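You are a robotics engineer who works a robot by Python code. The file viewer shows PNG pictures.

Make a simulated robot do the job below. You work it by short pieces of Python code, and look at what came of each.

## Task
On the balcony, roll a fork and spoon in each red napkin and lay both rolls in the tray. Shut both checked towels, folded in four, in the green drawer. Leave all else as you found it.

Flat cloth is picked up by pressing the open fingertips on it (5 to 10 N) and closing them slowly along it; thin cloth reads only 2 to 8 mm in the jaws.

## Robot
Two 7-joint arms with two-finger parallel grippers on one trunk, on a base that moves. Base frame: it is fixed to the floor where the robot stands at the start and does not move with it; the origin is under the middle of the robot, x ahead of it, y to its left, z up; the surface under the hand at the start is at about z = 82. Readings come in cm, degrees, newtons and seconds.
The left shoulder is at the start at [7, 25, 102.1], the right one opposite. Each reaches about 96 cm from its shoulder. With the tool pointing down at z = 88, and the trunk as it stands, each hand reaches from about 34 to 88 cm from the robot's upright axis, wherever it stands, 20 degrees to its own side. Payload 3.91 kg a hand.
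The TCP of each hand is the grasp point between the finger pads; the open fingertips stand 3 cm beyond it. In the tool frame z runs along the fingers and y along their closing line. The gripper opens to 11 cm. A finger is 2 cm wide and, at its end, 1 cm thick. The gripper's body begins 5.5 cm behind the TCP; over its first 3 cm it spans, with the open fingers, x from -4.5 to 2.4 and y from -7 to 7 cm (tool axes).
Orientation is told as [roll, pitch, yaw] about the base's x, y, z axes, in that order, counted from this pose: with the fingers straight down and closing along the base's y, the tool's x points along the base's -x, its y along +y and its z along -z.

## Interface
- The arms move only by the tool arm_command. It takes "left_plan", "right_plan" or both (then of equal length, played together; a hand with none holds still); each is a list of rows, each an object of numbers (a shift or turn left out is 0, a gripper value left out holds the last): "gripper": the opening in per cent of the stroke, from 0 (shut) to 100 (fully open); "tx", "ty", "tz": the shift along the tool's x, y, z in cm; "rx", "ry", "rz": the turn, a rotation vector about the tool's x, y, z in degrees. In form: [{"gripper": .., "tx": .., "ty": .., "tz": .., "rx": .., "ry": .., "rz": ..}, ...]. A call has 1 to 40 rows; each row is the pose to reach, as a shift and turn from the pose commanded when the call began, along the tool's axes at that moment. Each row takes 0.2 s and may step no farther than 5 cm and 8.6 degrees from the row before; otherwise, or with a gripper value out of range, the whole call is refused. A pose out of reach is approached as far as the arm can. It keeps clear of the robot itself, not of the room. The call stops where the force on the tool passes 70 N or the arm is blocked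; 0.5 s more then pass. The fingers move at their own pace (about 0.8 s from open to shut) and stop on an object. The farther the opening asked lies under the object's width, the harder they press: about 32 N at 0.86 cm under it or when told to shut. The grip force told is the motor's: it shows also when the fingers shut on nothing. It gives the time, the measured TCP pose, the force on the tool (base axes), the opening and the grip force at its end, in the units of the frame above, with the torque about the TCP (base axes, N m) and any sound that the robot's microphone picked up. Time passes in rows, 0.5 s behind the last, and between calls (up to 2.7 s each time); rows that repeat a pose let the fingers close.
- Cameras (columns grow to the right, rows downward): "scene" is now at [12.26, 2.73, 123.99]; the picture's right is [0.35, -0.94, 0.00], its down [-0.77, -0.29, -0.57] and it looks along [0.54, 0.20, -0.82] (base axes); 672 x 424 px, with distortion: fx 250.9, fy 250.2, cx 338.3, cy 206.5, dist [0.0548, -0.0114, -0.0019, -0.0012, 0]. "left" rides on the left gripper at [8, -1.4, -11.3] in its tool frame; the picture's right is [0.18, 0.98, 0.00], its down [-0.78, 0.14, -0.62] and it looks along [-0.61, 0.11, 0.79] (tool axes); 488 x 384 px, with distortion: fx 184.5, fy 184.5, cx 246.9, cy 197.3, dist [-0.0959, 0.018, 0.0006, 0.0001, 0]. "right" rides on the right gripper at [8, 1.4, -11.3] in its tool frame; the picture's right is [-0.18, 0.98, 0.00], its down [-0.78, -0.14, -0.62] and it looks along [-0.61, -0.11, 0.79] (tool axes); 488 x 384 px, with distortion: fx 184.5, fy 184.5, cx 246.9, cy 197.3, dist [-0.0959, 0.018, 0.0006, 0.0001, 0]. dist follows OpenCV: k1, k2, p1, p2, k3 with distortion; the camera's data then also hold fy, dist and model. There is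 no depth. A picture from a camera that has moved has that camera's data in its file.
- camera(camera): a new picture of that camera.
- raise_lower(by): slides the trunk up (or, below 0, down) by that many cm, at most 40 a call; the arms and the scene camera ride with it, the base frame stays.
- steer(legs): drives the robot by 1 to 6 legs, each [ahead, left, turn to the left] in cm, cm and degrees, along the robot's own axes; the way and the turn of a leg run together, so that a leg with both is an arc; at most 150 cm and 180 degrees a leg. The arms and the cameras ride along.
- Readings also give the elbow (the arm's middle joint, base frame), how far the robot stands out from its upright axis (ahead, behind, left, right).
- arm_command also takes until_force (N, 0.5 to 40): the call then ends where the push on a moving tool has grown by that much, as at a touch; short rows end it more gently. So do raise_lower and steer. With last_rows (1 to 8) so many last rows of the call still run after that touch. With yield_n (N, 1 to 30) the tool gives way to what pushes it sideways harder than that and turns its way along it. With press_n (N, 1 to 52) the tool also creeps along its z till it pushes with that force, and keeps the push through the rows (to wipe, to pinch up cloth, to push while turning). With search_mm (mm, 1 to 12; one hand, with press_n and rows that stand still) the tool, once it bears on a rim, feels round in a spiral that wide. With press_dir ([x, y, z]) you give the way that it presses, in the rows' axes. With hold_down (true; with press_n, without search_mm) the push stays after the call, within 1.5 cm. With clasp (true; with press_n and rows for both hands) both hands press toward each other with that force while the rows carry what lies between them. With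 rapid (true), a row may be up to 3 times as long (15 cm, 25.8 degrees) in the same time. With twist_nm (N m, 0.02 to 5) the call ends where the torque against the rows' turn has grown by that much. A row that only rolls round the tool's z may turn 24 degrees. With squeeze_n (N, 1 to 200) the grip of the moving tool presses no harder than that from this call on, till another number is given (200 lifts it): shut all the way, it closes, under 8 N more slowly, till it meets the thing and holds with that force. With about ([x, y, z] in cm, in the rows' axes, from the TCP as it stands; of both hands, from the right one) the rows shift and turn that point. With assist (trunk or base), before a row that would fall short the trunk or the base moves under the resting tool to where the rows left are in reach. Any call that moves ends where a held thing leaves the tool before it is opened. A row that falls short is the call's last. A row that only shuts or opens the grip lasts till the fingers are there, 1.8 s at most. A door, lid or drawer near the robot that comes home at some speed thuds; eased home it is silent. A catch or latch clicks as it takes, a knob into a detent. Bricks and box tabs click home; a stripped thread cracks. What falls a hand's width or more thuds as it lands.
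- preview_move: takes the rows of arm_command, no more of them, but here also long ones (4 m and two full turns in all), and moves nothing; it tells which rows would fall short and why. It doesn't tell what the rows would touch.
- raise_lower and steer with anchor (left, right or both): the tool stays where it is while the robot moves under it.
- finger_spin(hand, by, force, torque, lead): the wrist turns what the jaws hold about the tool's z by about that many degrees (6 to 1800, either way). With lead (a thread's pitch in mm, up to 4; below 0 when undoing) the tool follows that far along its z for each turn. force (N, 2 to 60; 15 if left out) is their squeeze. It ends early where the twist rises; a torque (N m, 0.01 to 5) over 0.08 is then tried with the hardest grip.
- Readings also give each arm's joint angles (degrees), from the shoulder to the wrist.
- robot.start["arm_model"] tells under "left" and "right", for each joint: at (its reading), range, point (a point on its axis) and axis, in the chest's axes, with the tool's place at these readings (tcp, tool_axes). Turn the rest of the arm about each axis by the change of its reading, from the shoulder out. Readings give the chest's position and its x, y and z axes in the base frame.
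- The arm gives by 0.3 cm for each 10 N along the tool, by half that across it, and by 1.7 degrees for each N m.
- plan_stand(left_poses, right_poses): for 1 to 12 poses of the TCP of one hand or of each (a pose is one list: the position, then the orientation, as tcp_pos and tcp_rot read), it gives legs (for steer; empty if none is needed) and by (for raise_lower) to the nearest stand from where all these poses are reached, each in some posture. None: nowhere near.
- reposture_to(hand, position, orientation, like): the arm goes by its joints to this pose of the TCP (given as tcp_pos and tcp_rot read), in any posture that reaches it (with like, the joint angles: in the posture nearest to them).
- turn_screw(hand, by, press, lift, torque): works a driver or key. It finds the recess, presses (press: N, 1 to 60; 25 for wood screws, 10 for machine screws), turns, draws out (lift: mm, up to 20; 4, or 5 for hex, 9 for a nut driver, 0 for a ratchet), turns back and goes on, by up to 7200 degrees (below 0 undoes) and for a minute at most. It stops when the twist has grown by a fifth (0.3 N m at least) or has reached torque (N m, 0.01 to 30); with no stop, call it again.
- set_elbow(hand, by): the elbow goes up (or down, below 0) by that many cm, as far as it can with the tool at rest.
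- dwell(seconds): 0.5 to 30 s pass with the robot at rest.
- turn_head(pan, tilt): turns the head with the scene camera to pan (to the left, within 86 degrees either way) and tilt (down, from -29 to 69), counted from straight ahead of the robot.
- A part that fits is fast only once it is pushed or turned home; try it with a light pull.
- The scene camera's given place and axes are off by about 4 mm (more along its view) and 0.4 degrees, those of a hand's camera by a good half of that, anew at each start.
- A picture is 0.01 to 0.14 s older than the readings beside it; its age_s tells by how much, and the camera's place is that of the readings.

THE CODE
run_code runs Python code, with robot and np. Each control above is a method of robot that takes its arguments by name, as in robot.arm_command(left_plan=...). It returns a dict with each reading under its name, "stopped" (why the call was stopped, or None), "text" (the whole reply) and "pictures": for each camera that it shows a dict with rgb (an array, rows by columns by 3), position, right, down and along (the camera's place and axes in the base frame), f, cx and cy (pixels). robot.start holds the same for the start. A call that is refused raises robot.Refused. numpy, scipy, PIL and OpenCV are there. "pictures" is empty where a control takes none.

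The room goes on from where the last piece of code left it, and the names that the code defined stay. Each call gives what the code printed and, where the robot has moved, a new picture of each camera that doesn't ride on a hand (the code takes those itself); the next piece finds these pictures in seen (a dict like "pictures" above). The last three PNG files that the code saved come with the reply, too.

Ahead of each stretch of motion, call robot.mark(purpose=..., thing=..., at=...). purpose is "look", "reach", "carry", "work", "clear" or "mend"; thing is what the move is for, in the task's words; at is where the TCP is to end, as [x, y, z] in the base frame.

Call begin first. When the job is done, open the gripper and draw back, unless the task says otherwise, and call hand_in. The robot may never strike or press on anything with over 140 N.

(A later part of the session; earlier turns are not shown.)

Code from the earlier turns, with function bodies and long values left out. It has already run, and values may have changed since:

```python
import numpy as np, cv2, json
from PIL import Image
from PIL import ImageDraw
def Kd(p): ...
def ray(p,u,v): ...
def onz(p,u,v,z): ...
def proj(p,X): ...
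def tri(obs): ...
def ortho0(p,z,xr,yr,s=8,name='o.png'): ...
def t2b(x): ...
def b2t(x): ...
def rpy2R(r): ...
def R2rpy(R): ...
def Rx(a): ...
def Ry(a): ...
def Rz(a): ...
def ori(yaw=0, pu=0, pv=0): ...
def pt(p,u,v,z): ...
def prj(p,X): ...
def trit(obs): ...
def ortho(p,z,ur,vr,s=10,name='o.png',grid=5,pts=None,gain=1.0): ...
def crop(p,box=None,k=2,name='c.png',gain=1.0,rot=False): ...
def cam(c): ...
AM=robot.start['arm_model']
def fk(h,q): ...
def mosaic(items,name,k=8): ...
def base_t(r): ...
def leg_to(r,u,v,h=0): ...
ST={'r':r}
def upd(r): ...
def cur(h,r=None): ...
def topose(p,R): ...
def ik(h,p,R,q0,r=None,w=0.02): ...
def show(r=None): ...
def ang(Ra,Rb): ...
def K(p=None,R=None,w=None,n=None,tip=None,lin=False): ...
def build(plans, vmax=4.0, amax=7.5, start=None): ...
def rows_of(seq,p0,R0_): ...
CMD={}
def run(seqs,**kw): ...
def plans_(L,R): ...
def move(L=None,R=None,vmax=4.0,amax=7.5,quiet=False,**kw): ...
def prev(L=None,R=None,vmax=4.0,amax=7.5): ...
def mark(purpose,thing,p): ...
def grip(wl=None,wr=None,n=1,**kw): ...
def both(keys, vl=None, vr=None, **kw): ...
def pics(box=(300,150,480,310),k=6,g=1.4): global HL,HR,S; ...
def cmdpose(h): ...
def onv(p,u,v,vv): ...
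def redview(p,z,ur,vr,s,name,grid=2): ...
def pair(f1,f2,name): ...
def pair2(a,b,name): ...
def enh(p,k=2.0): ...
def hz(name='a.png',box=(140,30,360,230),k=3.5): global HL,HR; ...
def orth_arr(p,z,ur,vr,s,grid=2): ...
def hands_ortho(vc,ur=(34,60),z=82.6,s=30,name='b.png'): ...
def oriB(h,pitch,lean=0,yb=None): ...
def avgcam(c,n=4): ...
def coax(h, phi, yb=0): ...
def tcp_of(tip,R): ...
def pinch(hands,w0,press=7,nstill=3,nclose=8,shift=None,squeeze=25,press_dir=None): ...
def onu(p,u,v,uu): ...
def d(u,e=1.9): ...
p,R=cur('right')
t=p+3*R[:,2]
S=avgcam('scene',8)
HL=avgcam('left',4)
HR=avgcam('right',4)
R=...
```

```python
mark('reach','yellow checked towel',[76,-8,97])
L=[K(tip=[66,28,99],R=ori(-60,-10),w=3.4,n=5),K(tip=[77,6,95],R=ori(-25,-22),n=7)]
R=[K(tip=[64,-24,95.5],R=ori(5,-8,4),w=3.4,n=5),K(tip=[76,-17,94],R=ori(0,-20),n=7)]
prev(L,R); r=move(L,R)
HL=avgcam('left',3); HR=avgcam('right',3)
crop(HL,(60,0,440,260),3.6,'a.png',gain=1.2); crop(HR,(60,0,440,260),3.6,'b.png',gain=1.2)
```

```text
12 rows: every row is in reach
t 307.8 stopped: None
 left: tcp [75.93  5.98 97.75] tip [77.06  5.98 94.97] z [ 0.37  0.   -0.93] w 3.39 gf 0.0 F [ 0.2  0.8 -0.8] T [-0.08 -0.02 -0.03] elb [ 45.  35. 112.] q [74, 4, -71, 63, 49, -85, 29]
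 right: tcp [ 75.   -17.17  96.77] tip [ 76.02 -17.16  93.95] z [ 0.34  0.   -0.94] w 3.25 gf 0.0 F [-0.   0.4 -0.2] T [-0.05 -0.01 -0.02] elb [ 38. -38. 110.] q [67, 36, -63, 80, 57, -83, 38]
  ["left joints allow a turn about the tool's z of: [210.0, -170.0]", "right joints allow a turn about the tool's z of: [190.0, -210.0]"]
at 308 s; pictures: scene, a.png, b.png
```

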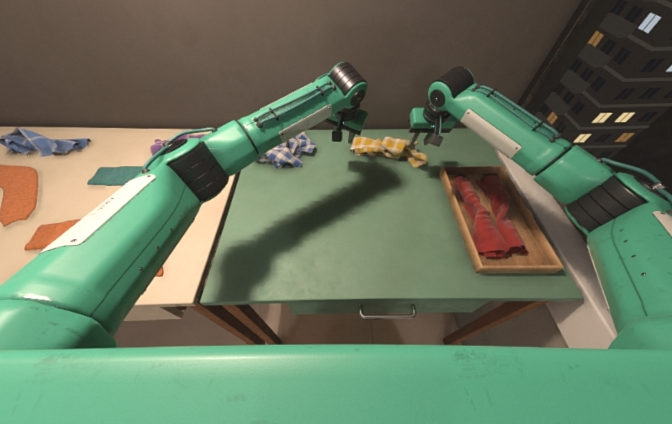

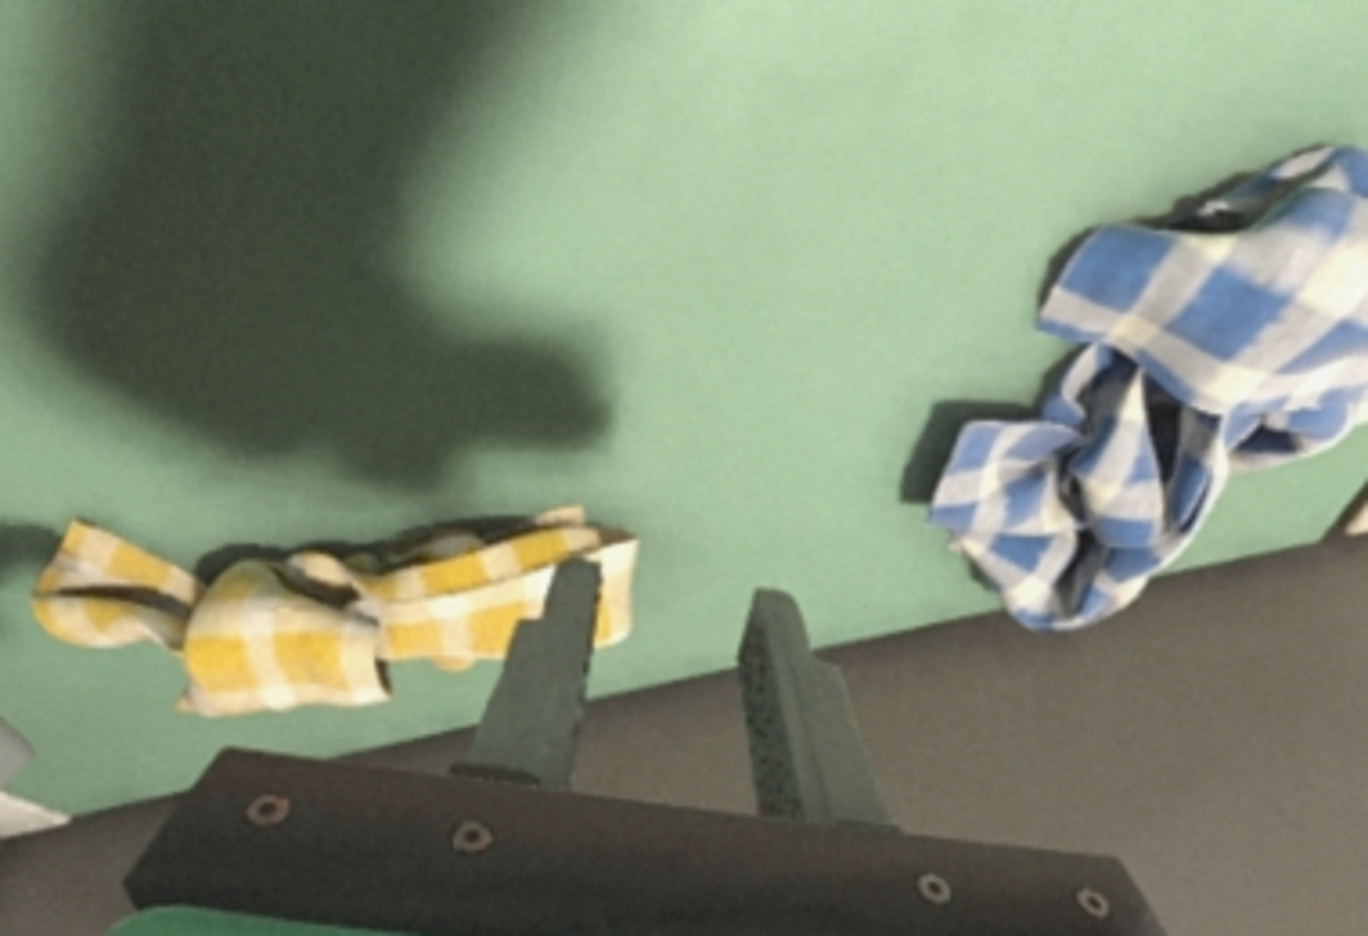

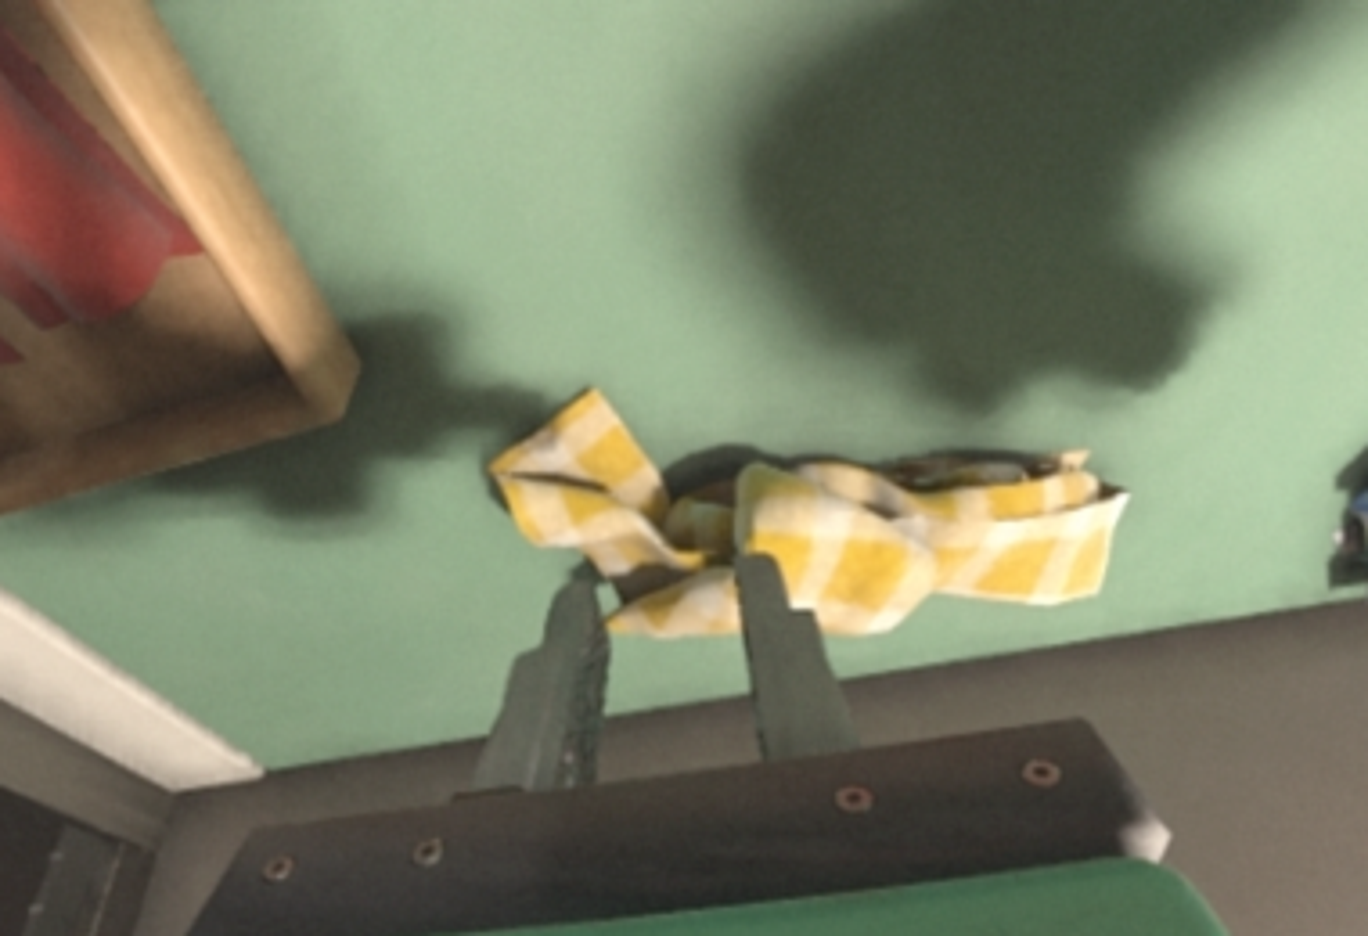

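```python
HL=avgcam('left',8); HR=avgcam('right',8)
def zoom(p,box,k,name,rot=True,sh=1.0,gain=1.0):
    a=p['rgb'].astype(np.float32); b=cv2.GaussianBlur(a,(0,0),1.2); a=np.clip(a+sh*(a-b),0,255)
    if gain!=1: a=255*(a/255)**(1/gain)
    im=Image.fromarray(a.astype(np.uint8)).crop(box); im=im.resize((int(im.width*k),int(im.height*k)),Image.LANCZOS)
    d=ImageDraw.Draw(im if not rot else (im:=im.rotate(180)),'RGBA')
    for x in range((box[0]//10+1)*10,box[2],10):
        c=(x-box[0]+.5)*k; c=im.width-c if rot else c; d.line([(c,0),(c,8)],fill=(255,0,0)); d.text((c+2,8),str(x),fill=(255,0,0))
    for y in range((box[1]//10+1)*10,box[3],10):
        c=(y-box[1]+.5)*k; c=im.height-c if rot else c; d.line([(0,c),(8,c)],fill=(255,0,0)); d.text((10,c-5),str(y),fill=(255,0,0))
    im.save(name); return im
zoom(HL,(60,128,250,210),8,'a.png'); zoom(HR,(188,98,382,186),8,'b.png')
```

```text
at 308 s; pictures: a.png, b.png
```

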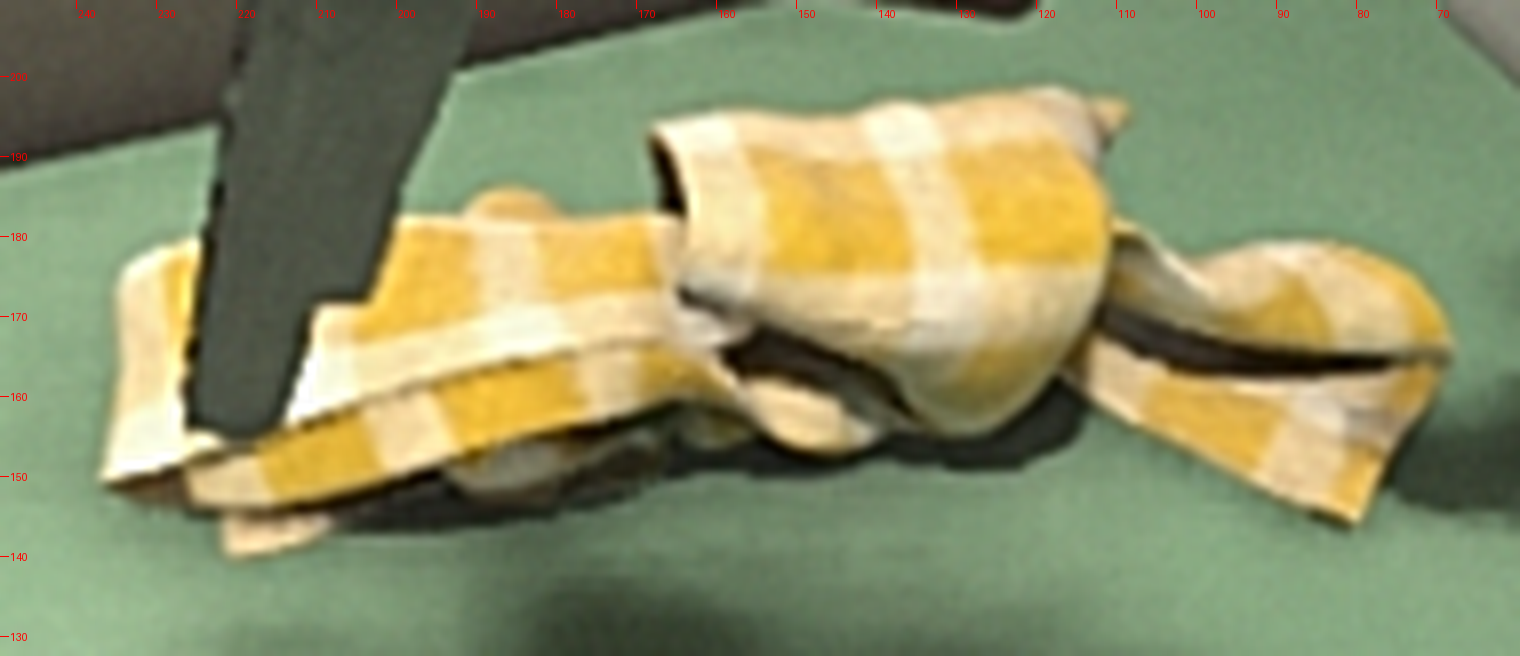

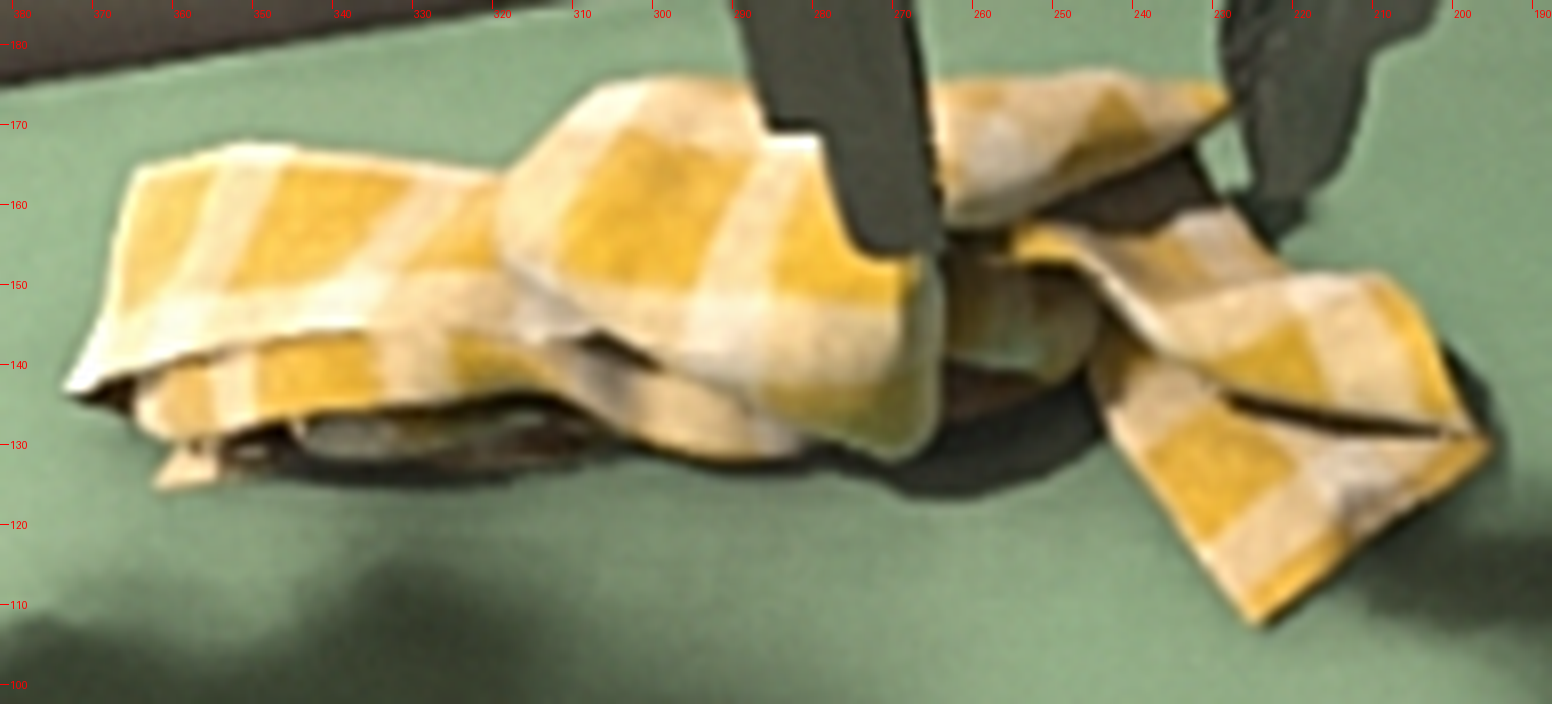

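```python
P={'A':[(HL,237,149.5),(HR,373.5,137.3)],'B':[(HL,108.5,196),(HR,227,172.5)],'C':[(HL,221,140),(HR,362.5,124.5)],'D':[(HL,80,144.3),(HR,224.5,107)],
'E(fold right)':[(HL,68,165.5),(HR,195,129.5)],'Aback':[(HL,234,175),(HR,365,163.5)],'A2(second layer)':[(HL,225.5,147.5),(HR,364,133)],
'top cross':[(HL,184,168.5),(HR,336,148)],'flap cross':[(HL,130,170),(HR,290.5,145.5)],'flap low':[(HL,127,155.5),(HR,269,128.5)]}
for k,o in P.items(): print(k,*trit(o))
S=avgcam('scene',8); zoom(S,(342,125,436,175),16,'c.png',rot=False)
for k in 'ABCD': print(k,prj(S,trit(P[k])[0]).round(1))
```

```text
A [86.38  3.26 82.26] [0.2, 0.2]
B [ 85.15 -21.27  86.19] [0.27, 0.27]
C [84.34  1.15 81.2 ] [0.26, 0.26]
D [ 76.58 -19.4   82.3 ] [0.05, 0.05]
E(fold right) [ 78.37 -23.96  83.48] [0.21, 0.21]
Aback [89.34  1.64 85.14] [0.18, 0.18]
A2(second layer) [85.53  1.5  81.91] [0.26, 0.26]
top cross [83.83 -4.89 85.91] [0.24, 0.24]
flap cross [ 80.57 -11.81  86.95] [0.07, 0.07]
flap low [ 80.88 -14.01  82.76] [0.1, 0.1]
A [[352.2 152.6]]
B [[421.7 145.7]]
C [[357.9 158.5]]
D [[418.2 170.7]]
at 308 s; pictures: c.png
```

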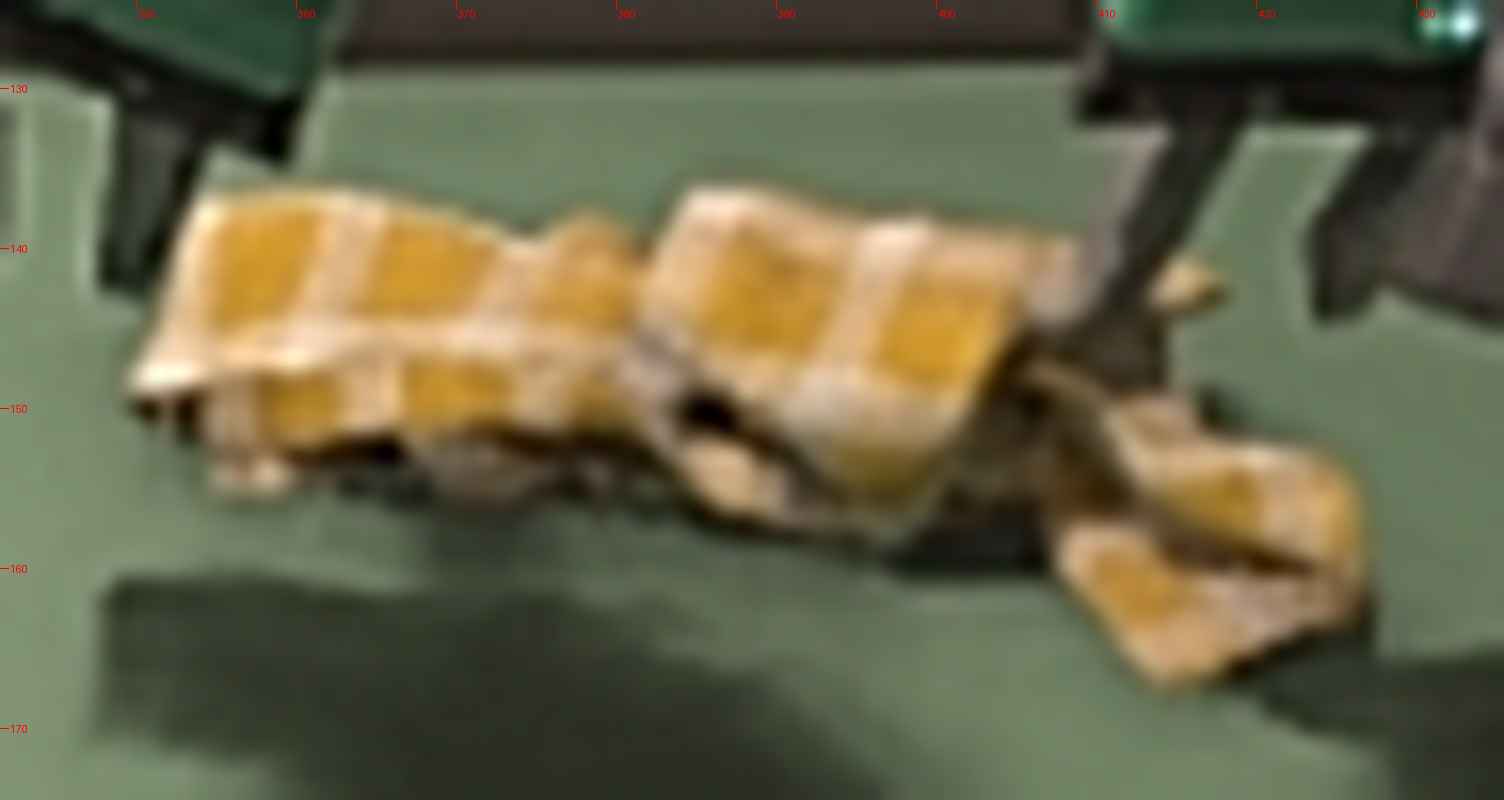

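```python
pair2(orth_arr(HR,82.2,(72,88),(-28,-10),40,grid=2),orth_arr(HL,82.2,(72,88),(-28,-10),40,grid=2),'b.png')
for o in [[(HL,113,161),(HR,243,135)],[(HL,85,158),(HR,213,124)],[(HL,103,165),(HR,228,135)],[(HL,85,178),(HR,212,150)]]: print(*trit(o))
```

```text
[ 81.61 -17.9   82.13] [0.02, 0.02]
[ 79.12 -21.73  81.96] [0.21, 0.21]
[ 81.41 -20.11  82.16] [0.28, 0.28]
[ 80.93 -22.38  84.97] [0.03, 0.03]
at 308 s; pictures: b.png
```

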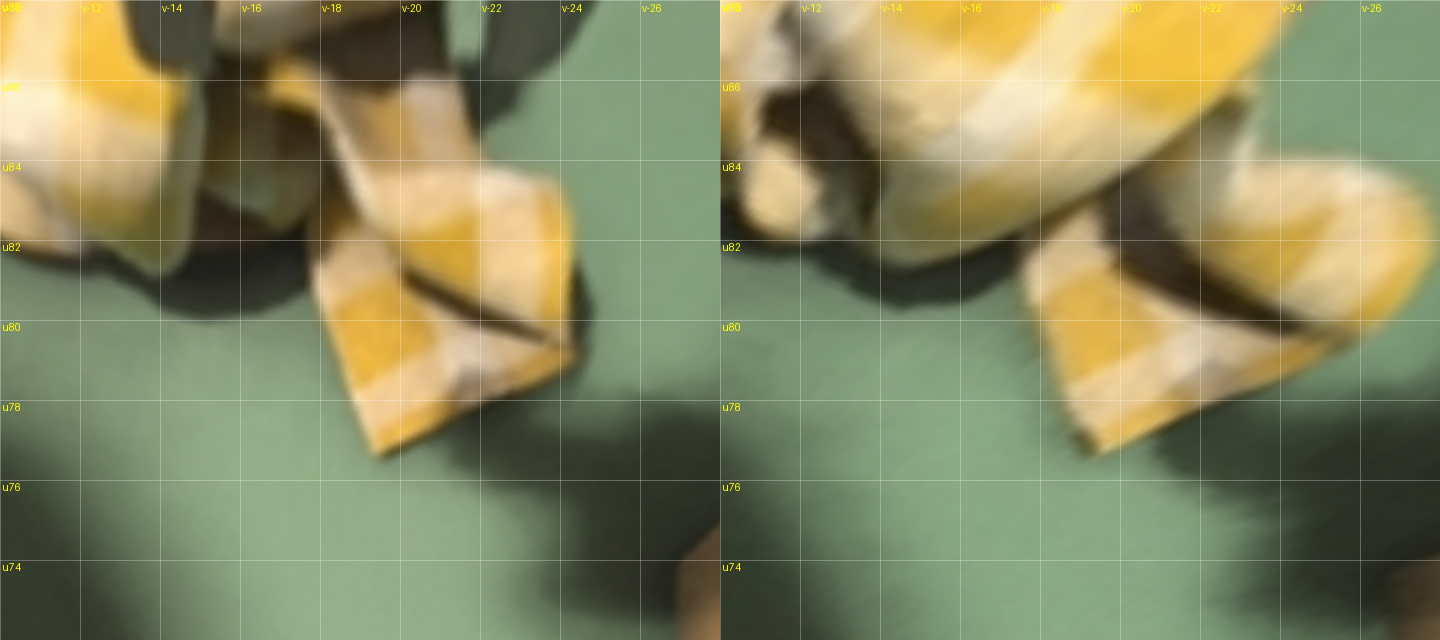

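```python
mark('reach','yellow checked towel',[78.7,-20.6,85])
Rp=ori(25)
r=move(R=[K(tip=[77.8,-19.8,87.5],R=ori(18,-6),w=2.8,n=3),K(tip=[78.6,-20.6,83.6],R=Rp,w=2.7,n=2)],quiet=True)
HR=cam('right'); zoom(HR,(160,90,340,220),6,'a.png'); show()
```

```text
t 310.4 stopped: None
 left: tcp [75.99  6.05 97.74] tip [77.11  6.06 94.96] z [ 0.37  0.   -0.93] w 3.39 gf 0.1 F [ 0.5  0.7 -0.9] T [-0.07  0.01 -0.03] elb [ 45.  35. 112.] q [74, 4, -71, 63, 49, -85, 29]
 right: tcp [ 78.61 -20.57  86.67] tip [ 78.61 -20.57  83.67] z [ 0.  0. -1.] w 2.66 gf 0.0 F [-0.   0.4  0.1] T [-0.07 -0.    0.  ] elb [ 42. -30. 110.] q [70, 22, -67, 42, 66, -85, -8]
  ["right joints allow a turn about the tool's z of: [180.0, -160.0]"]
at 310 s; pictures: scene, a.png
```

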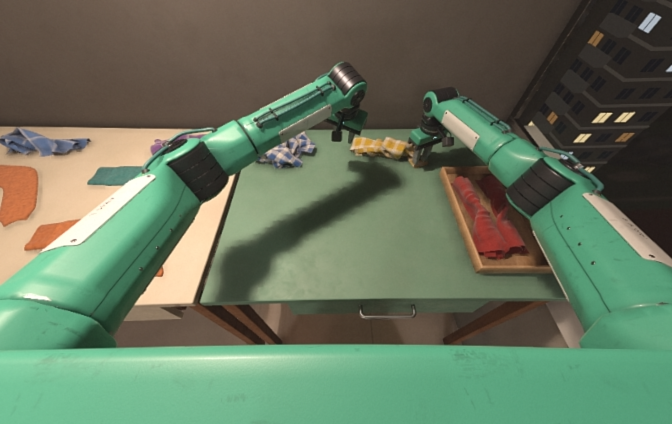

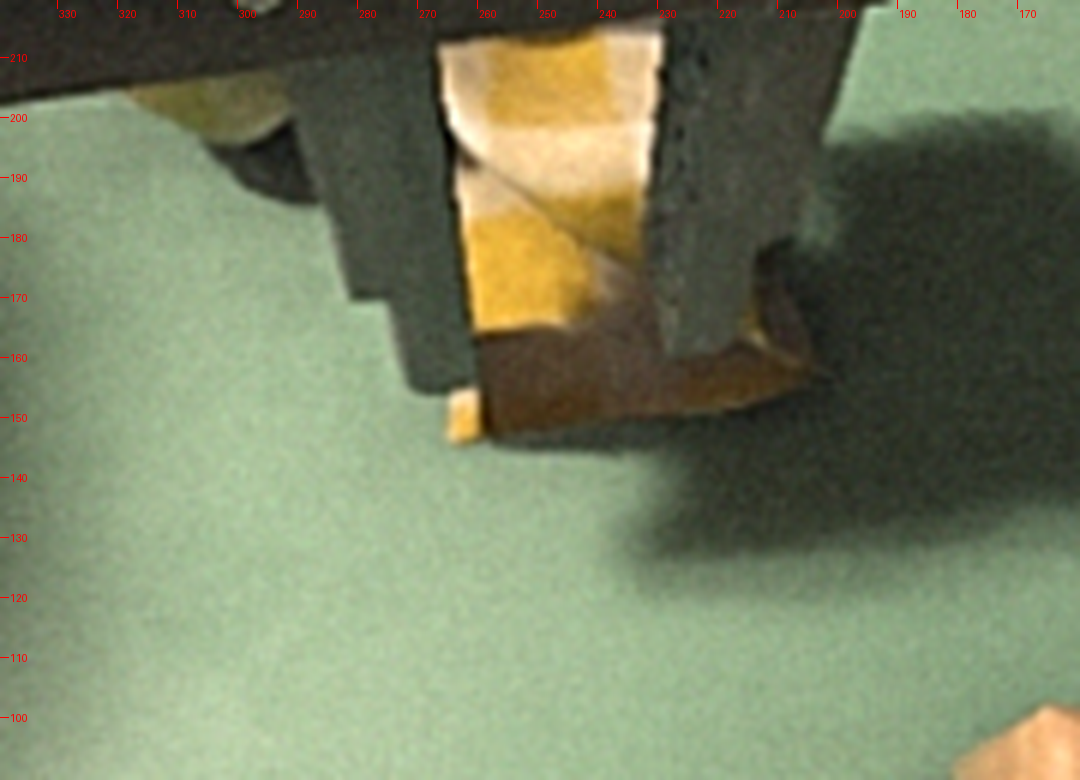

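```python
D=pt(HR,265,146,82.2); D2=pt(HR,264,185,82.1); print(D,D2)
y=Rp[:,1]; x=-Rp[:,0]
c=D-2.0*y+1.7*x; print(c)
r=move(R=[K(tip=[c[0],c[1],82.2],R=Rp,n=2)],quiet=True)
r=pinch(['right'],2.7,nclose=7); CMD.clear()
HR=cam('right'); zoom(HR,(160,90,340,220),6,'a.png')
```

```text
[ 76.66220864 -19.48006976  82.2       ] [ 80.77729915 -18.22877399  82.1       ]
[ 79.0481684  -20.57423429  82.2       ]
t 314.9 stopped: None
 left: tcp [75.95  6.07 97.77] tip [77.07  6.07 94.99] z [ 0.37  0.   -0.93] w 3.39 gf 0.0 F [ 0.5  0.7 -0.8] T [-0.06  0.01 -0.03] elb [ 45.  35. 112.] q [74, 4, -71, 63, 49, -85, 29]
 right: tcp [ 79.07 -20.5   85.04] tip [ 79.08 -20.52  82.04] z [ 0.   -0.01 -1.  ] w 0.0 gf 20.1 F [ 1.1 -0.4  6.5] T [-0.12 -0.08  0.01] elb [ 43. -28. 109.] q [69, 20, -67, 38, 65, -84, -10]
  ["right joints allow a turn about the tool's z of: [190.0, -160.0]"]
at 315 s; pictures: scene, a.png
```

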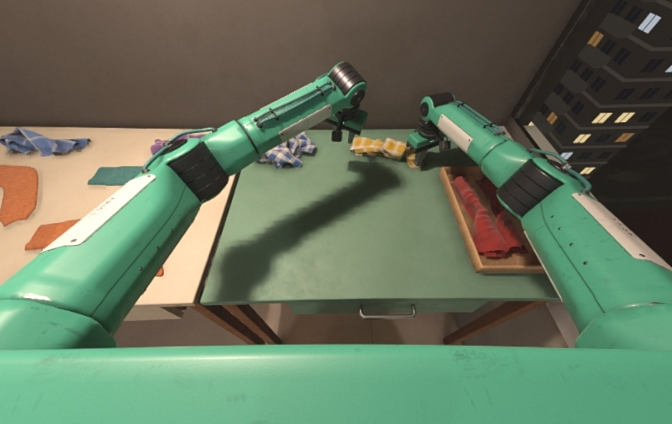

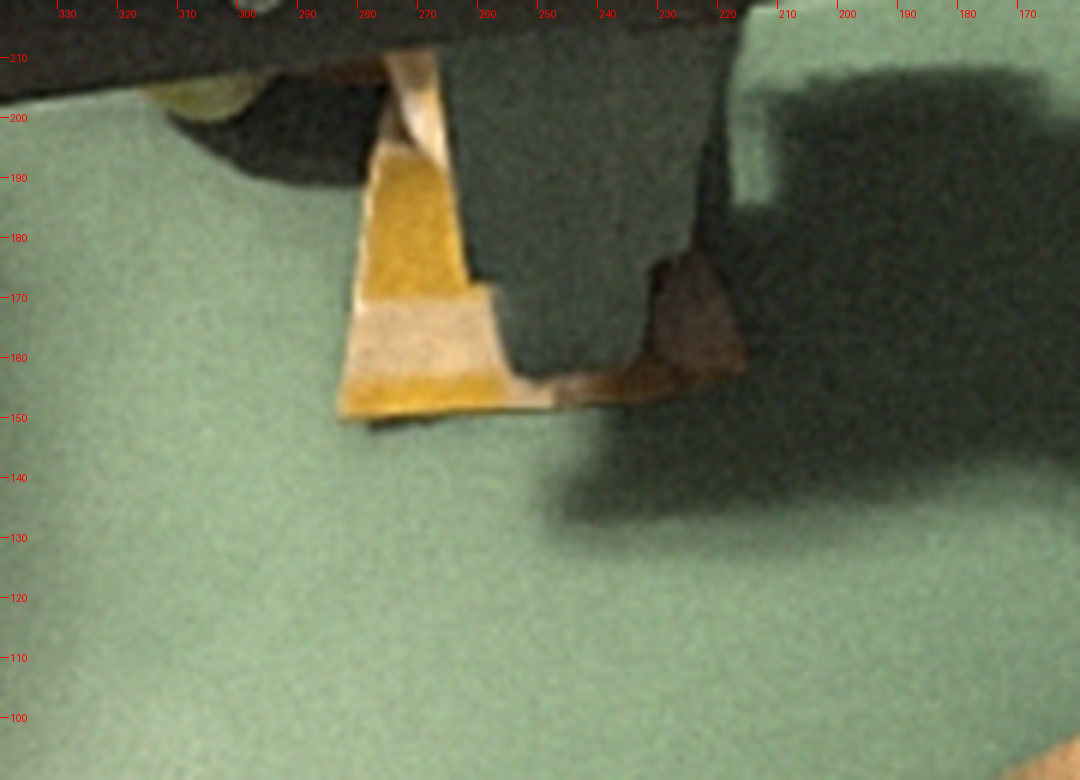

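```python
D=pt(HR,283,150,82.3); D2=pt(HR,277,194,82.1); E=pt(HR,215,158,83.0); print(D,D2,E)
mark('mend','yellow checked towel',[79,-19.4,85])
x=(D2-D)*[1,1,0]; x/=np.linalg.norm(x); yr=np.array([x[1],-x[0],0]); c=D+1.85*x+1.85*yr; print(x,c)
yaw=np.degrees(np.arctan2(x[1],x[0]))-45; print(yaw)
Rp=ori(yaw)
r=move(R=[K(tip=[79.05,-20.5,83.6],R=ori(22),n=1),K(tip=[c[0]-0.6,c[1]+0.2,85.2],R=ori(yaw+15),w=3.2,n=5),K(tip=[c[0]-0.3,c[1]+0.1,84],R=Rp,n=2)],squeeze_n=200)
HR=avgcam('right',3); zoom(HR,(160,90,340,220),6,'a.png')
HL=avgcam('left',3); zoom(HL,(50,128,150,210),10,'b.png')
```

```text
[ 76.3971942  -18.24607468  82.3       ] [ 80.86527573 -17.09348126  82.1       ] [ 78.15056753 -23.40850411  83.        ]
[ 0.96830143  0.24978458 -0.        ] [ 78.65065332 -19.57533086  82.3       ]
-30.535235016424124
t 317.2 stopped: None
 left: tcp [75.99  6.05 97.73] tip [77.12  6.05 94.95] z [ 0.37  0.   -0.93] w 3.39 gf 0.0 F [ 0.1  0.5 -0.7] T [-0.05 -0.02 -0.02] elb [ 45.  35. 112.] q [74, 4, -71, 63, 49, -85, 29]
 right: tcp [ 78.29 -19.46  86.75] tip [ 78.29 -19.44  83.75] z [-0.    0.01 -1.  ] w 3.18 gf 0.1 F [-0.3  0.5 -0.2] T [-0.08 -0.03  0.01] elb [ 42. -29. 109.] q [67, 21, -61, 44, 62, -88, 48]
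  ["right joints allow a turn about the tool's z of: [130.0, -220.0]"]
at 317 s; pictures: scene, a.png, b.png
```

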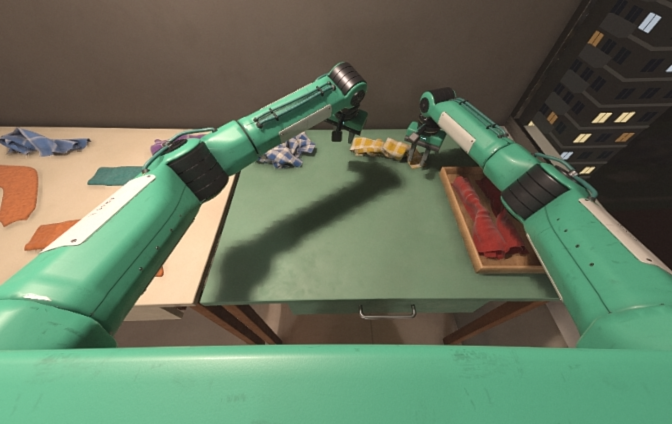

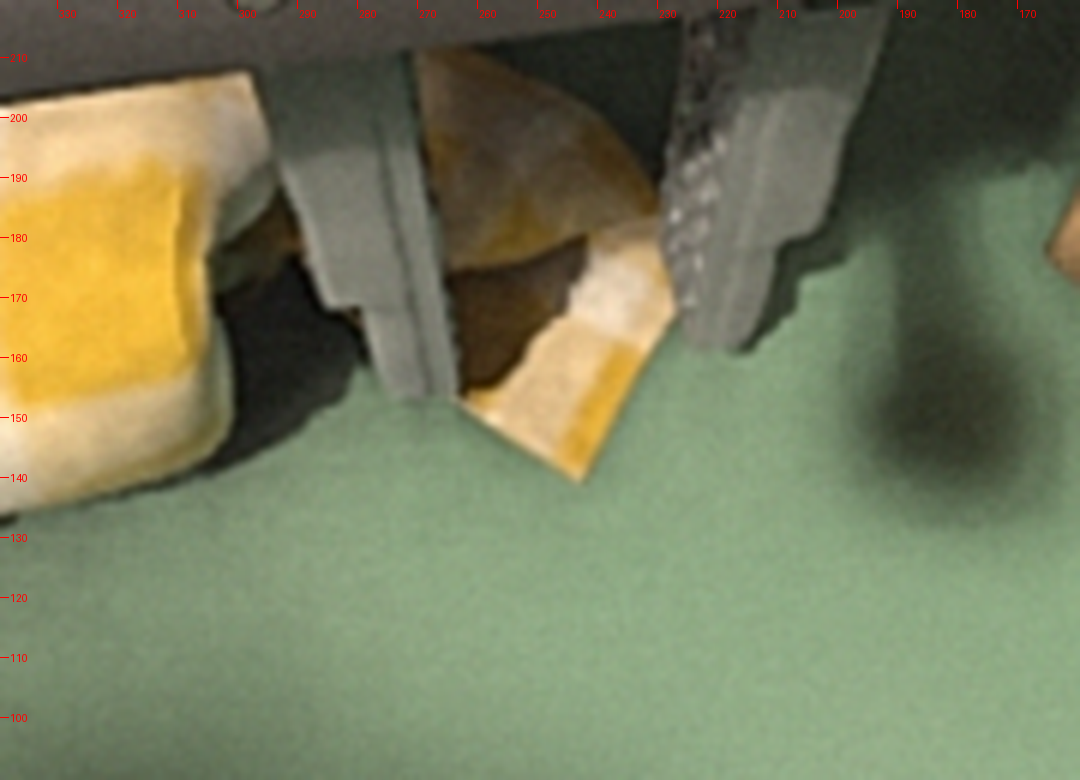

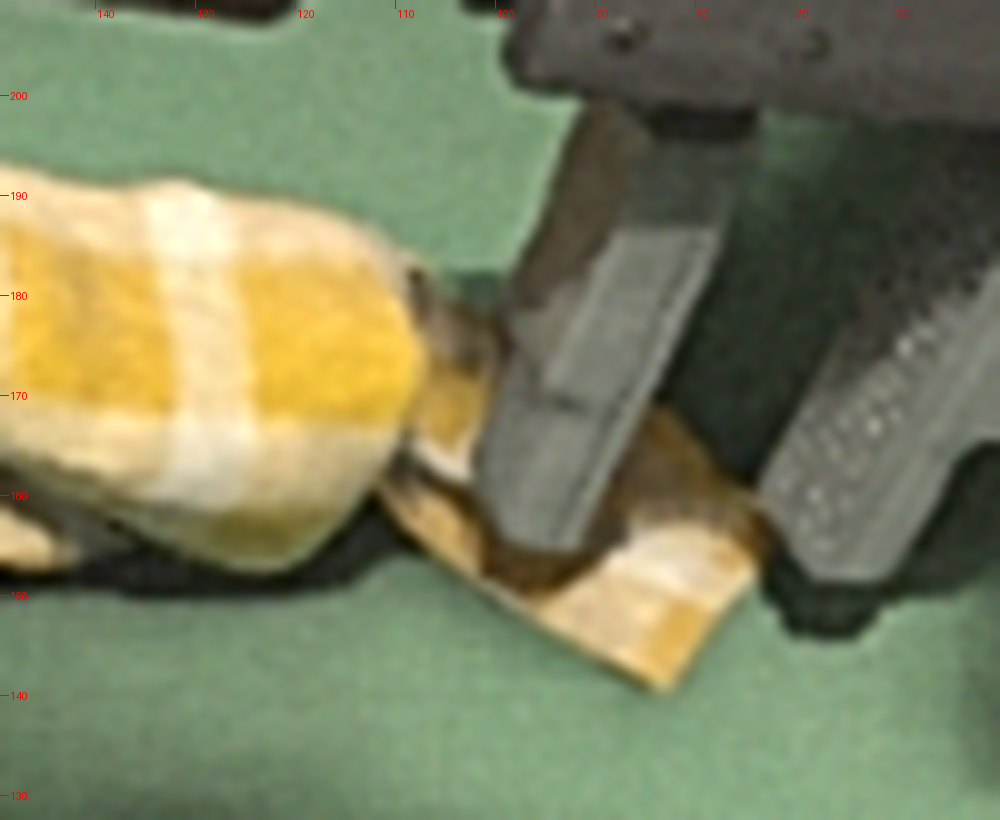

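```python
def foot(c,R,w,z=82.1):
    x=R[:,0]*[1,1,0]; y=R[:,1]*[1,1,0]; x=x/np.linalg.norm(x); y=y/np.linalg.norm(y); c=np.array([c[0],c[1],z]); out=[]
    for s in(1,-1): out.append([c+s*y*(w/2+a)+x*b for a,b in((0,-1),(0,1),(1,1),(1,-1))])
    return out
def ofoot(p,z,ur,vr,s,polys,grid=2):
    im=Image.fromarray(orth_arr(p,z,ur,vr,s,grid)); d=ImageDraw.Draw(im)
    for P_ in polys: d.polygon([((vr[1]-q[1])*s,(ur[1]-q[0])*s) for q in P_],outline=(255,0,0))
    return np.array(im)
print(pt(HR,243,139,82.1),pt(HR,263,153,82.1),pt(HR,227,168,82.1))
c=np.array([78.85,-19.3])
F=foot(c,Rp,3.1)
pair2(ofoot(enh(HR,1.2),82.1,(73,85),(-26,-14),55,F),ofoot(enh(HL,1.2),82.1,(73,85),(-26,-14),55,F),'b.png')
```

```text
[ 76.42943981 -18.22455718  82.1       ] [ 78.6468887  -17.71347986  82.1       ] [ 77.57514032 -21.33358666  82.1       ]
at 317 s; pictures: b.png
```

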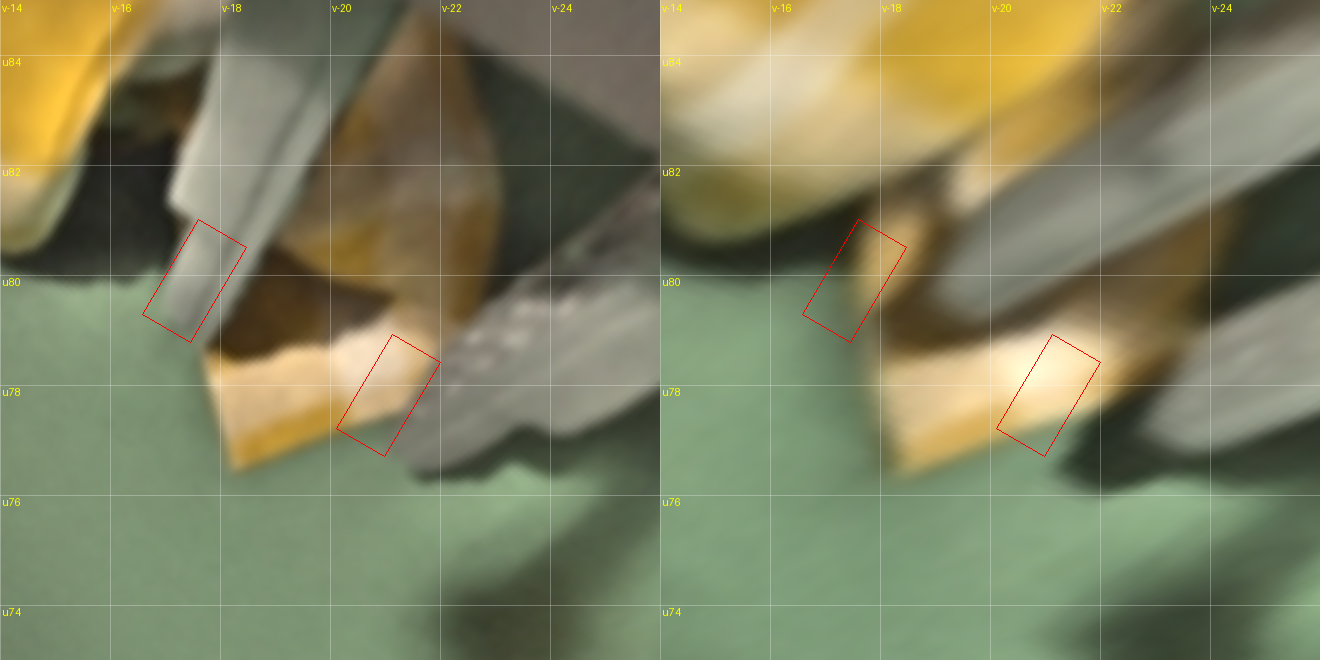

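```python
r=move(R=[K(tip=[78.75,-19.45,82.15],R=Rp,w=3.1,n=2)],quiet=True)
r=pinch(['right'],3.1,press=8,nclose=8); CMD.clear()
HR=cam('right'); zoom(HR,(160,90,340,220),6,'a.png')
```

```text
t 322.8 stopped: None
 left: tcp [75.95  6.1  97.77] tip [77.08  6.1  94.99] z [ 0.37  0.   -0.93] w 3.39 gf 0.1 F [ 0.3  0.6 -0.9] T [-0.07 -0.01 -0.03] elb [ 45.  35. 112.] q [74, 4, -71, 63, 49, -84, 29]
 right: tcp [ 78.81 -19.34  84.9 ] tip [ 78.8  -19.35  81.9 ] z [-0. -0. -1.] w 0.24 gf 32.3 F [-0.7  0.9  8.1] T [-0.06  0.02 -0.02] elb [ 42. -27. 108.] q [67, 19, -62, 39, 60, -85, 46]
  ["right joints allow a turn about the tool's z of: [130.0, -220.0]"]
at 323 s; pictures: scene, a.png
```

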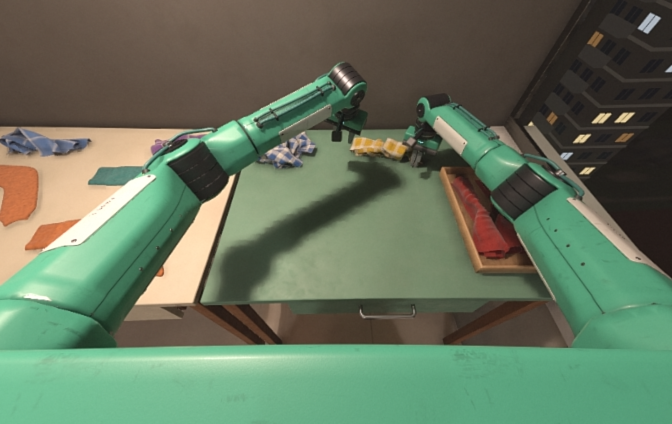

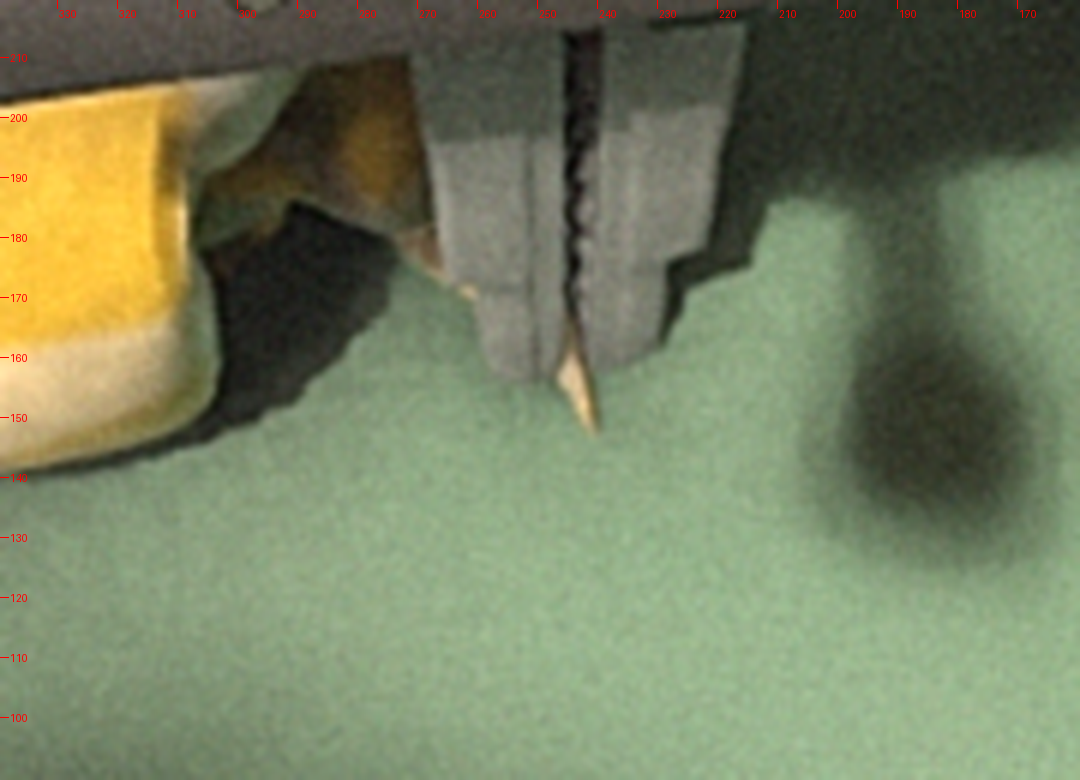

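```python
mark('work','yellow checked towel',[56,-6,131])
R=[K(tip=[78,-18.5,88],R=ori(-26),n=3),K(tip=[73,-13,102],R=ori(5,-5),n=5),K(tip=[64,-8,117],R=ori(35,-18),n=5),K(tip=[56,-6,128],R=ori(60,-30),n=5)]
L=[K(tip=[73,11,98],R=ori(-35,-16,4),n=3),K(tip=[65,20,102],R=ori(-60,-8,18),w=5,n=5),K(tip=[58,25,104],R=ori(-80,-2,32),n=5),K(tip=[55,26,105],R=ori(-90,0,45),n=5)]
prev(L,R)
for h,ks in(('left',L),('right',R)):
    q=np.array(ST['r'][h+'_joint angles'])
    for k in ks:
        q,e,el=ik(h,tcp_of(k['tip'],k['R']),k['R'],q); print(h,q,e,el)
```

```text
18 rows: every row is in reach
left [ 73.5  13.9 -67.7  74.7  58.5 -89.9  18.7] 0.0 [ 44.9  41.4 111.8]
left [ 68.6  32.6 -58.2  93.9  76.9 -90.9  -7.2] 0.0 [ 39.6  53.7 110.6]
left [ 59.8  45.2 -48.  104.3  92.7 -87.1 -29. ] 0.0 [ 33.   60.9 108.7]
left [ 50.8  50.3 -39.9 107.7 102.8 -80.4 -43.2] 0.0 [ 28.6  63.5 106.7]
right [ 69.7  21.5 -61.1  47.   61.9 -91.7  46. ] 0.0 [ 42.6 -29.5 109.9]
right [  75.5   28.   -61.    72.8   67.2 -102.7   32.7] 0.0 [ 42.  -33.7 114. ]
right [  84.5   32.1  -58.2   98.3   71.9 -110.5   22.2] 0.0 [ 41.5 -36.3 119.8]
right [  96.4   33.1  -56.6  111.5   77.6 -115.     9.6] 0.0 [ 40.8 -36.9 127. ]
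at 323 s; pictures: scene
```

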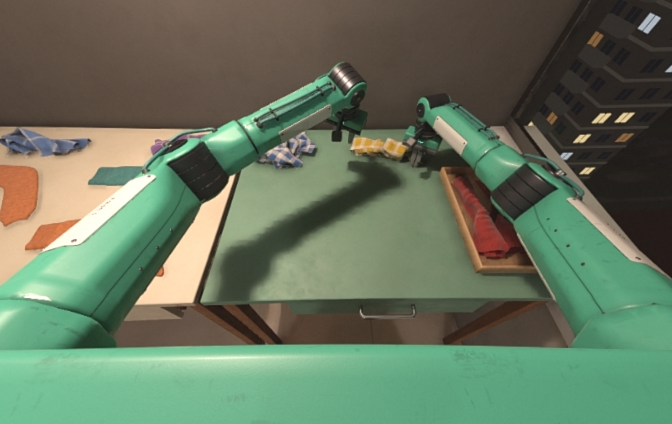

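```python
print(AM['right']['range'],AM['left']['range'])
R=[K(tip=[78,-18.5,88],R=ori(-26),n=3),K(tip=[73,-13,102],R=ori(5,-8),n=5),K(tip=[65,-8,117],R=ori(35,-22),n=5),K(tip=[58,-6,128],R=ori(60,-38),n=6)]
r=move(L,R)
S=avgcam('scene',4); zoom(S,(280,20,500,260),4,'c.png',rot=False)
HL=avgcam('left',3); zoom(HL,(60,0,440,260),3,'a.png')
```

```text
[[-66.0, 170.0], [-23.0, 147.0], [-147.0, 147.0], [2.0, 144.0], [-164.0, 164.0], [-115.0, 115.0], [-172.0, 172.0]] [[-66.0, 170.0], [-23.0, 147.0], [-147.0, 147.0], [2.0, 144.0], [-164.0, 164.0], [-115.0, 115.0], [-172.0, 172.0]]
t 327.8 stopped: None
 left: tcp [ 54.83  27.98 107.07] tip [ 54.86  25.86 104.94] z [ 0.01 -0.7  -0.71] w 5.0 gf 0.0 F [-0.6  1.1 -0.7] T [-0.18 -0.06  0.06] elb [ 28.  64. 107.] q [52, 51, -42, 109, 103, -79, -42]
 right: tcp [ 56.06  -6.09 130.25] tip [ 57.91  -6.1  127.88] z [ 0.62 -0.   -0.79] w 0.24 gf 32.1 F [-0.   0.2 -0.6] T [-0.01 -0.01 -0.05] elb [ 38. -40. 132.] q [106, 39, -70, 115, 76, -102, 11]
  ["left joints allow a turn about the tool's z of: [130.0, -220.0]", "right joints allow a turn about the tool's z of: [160.0, -180.0]"]
at 330 s; pictures: scene, c.png, a.png
```

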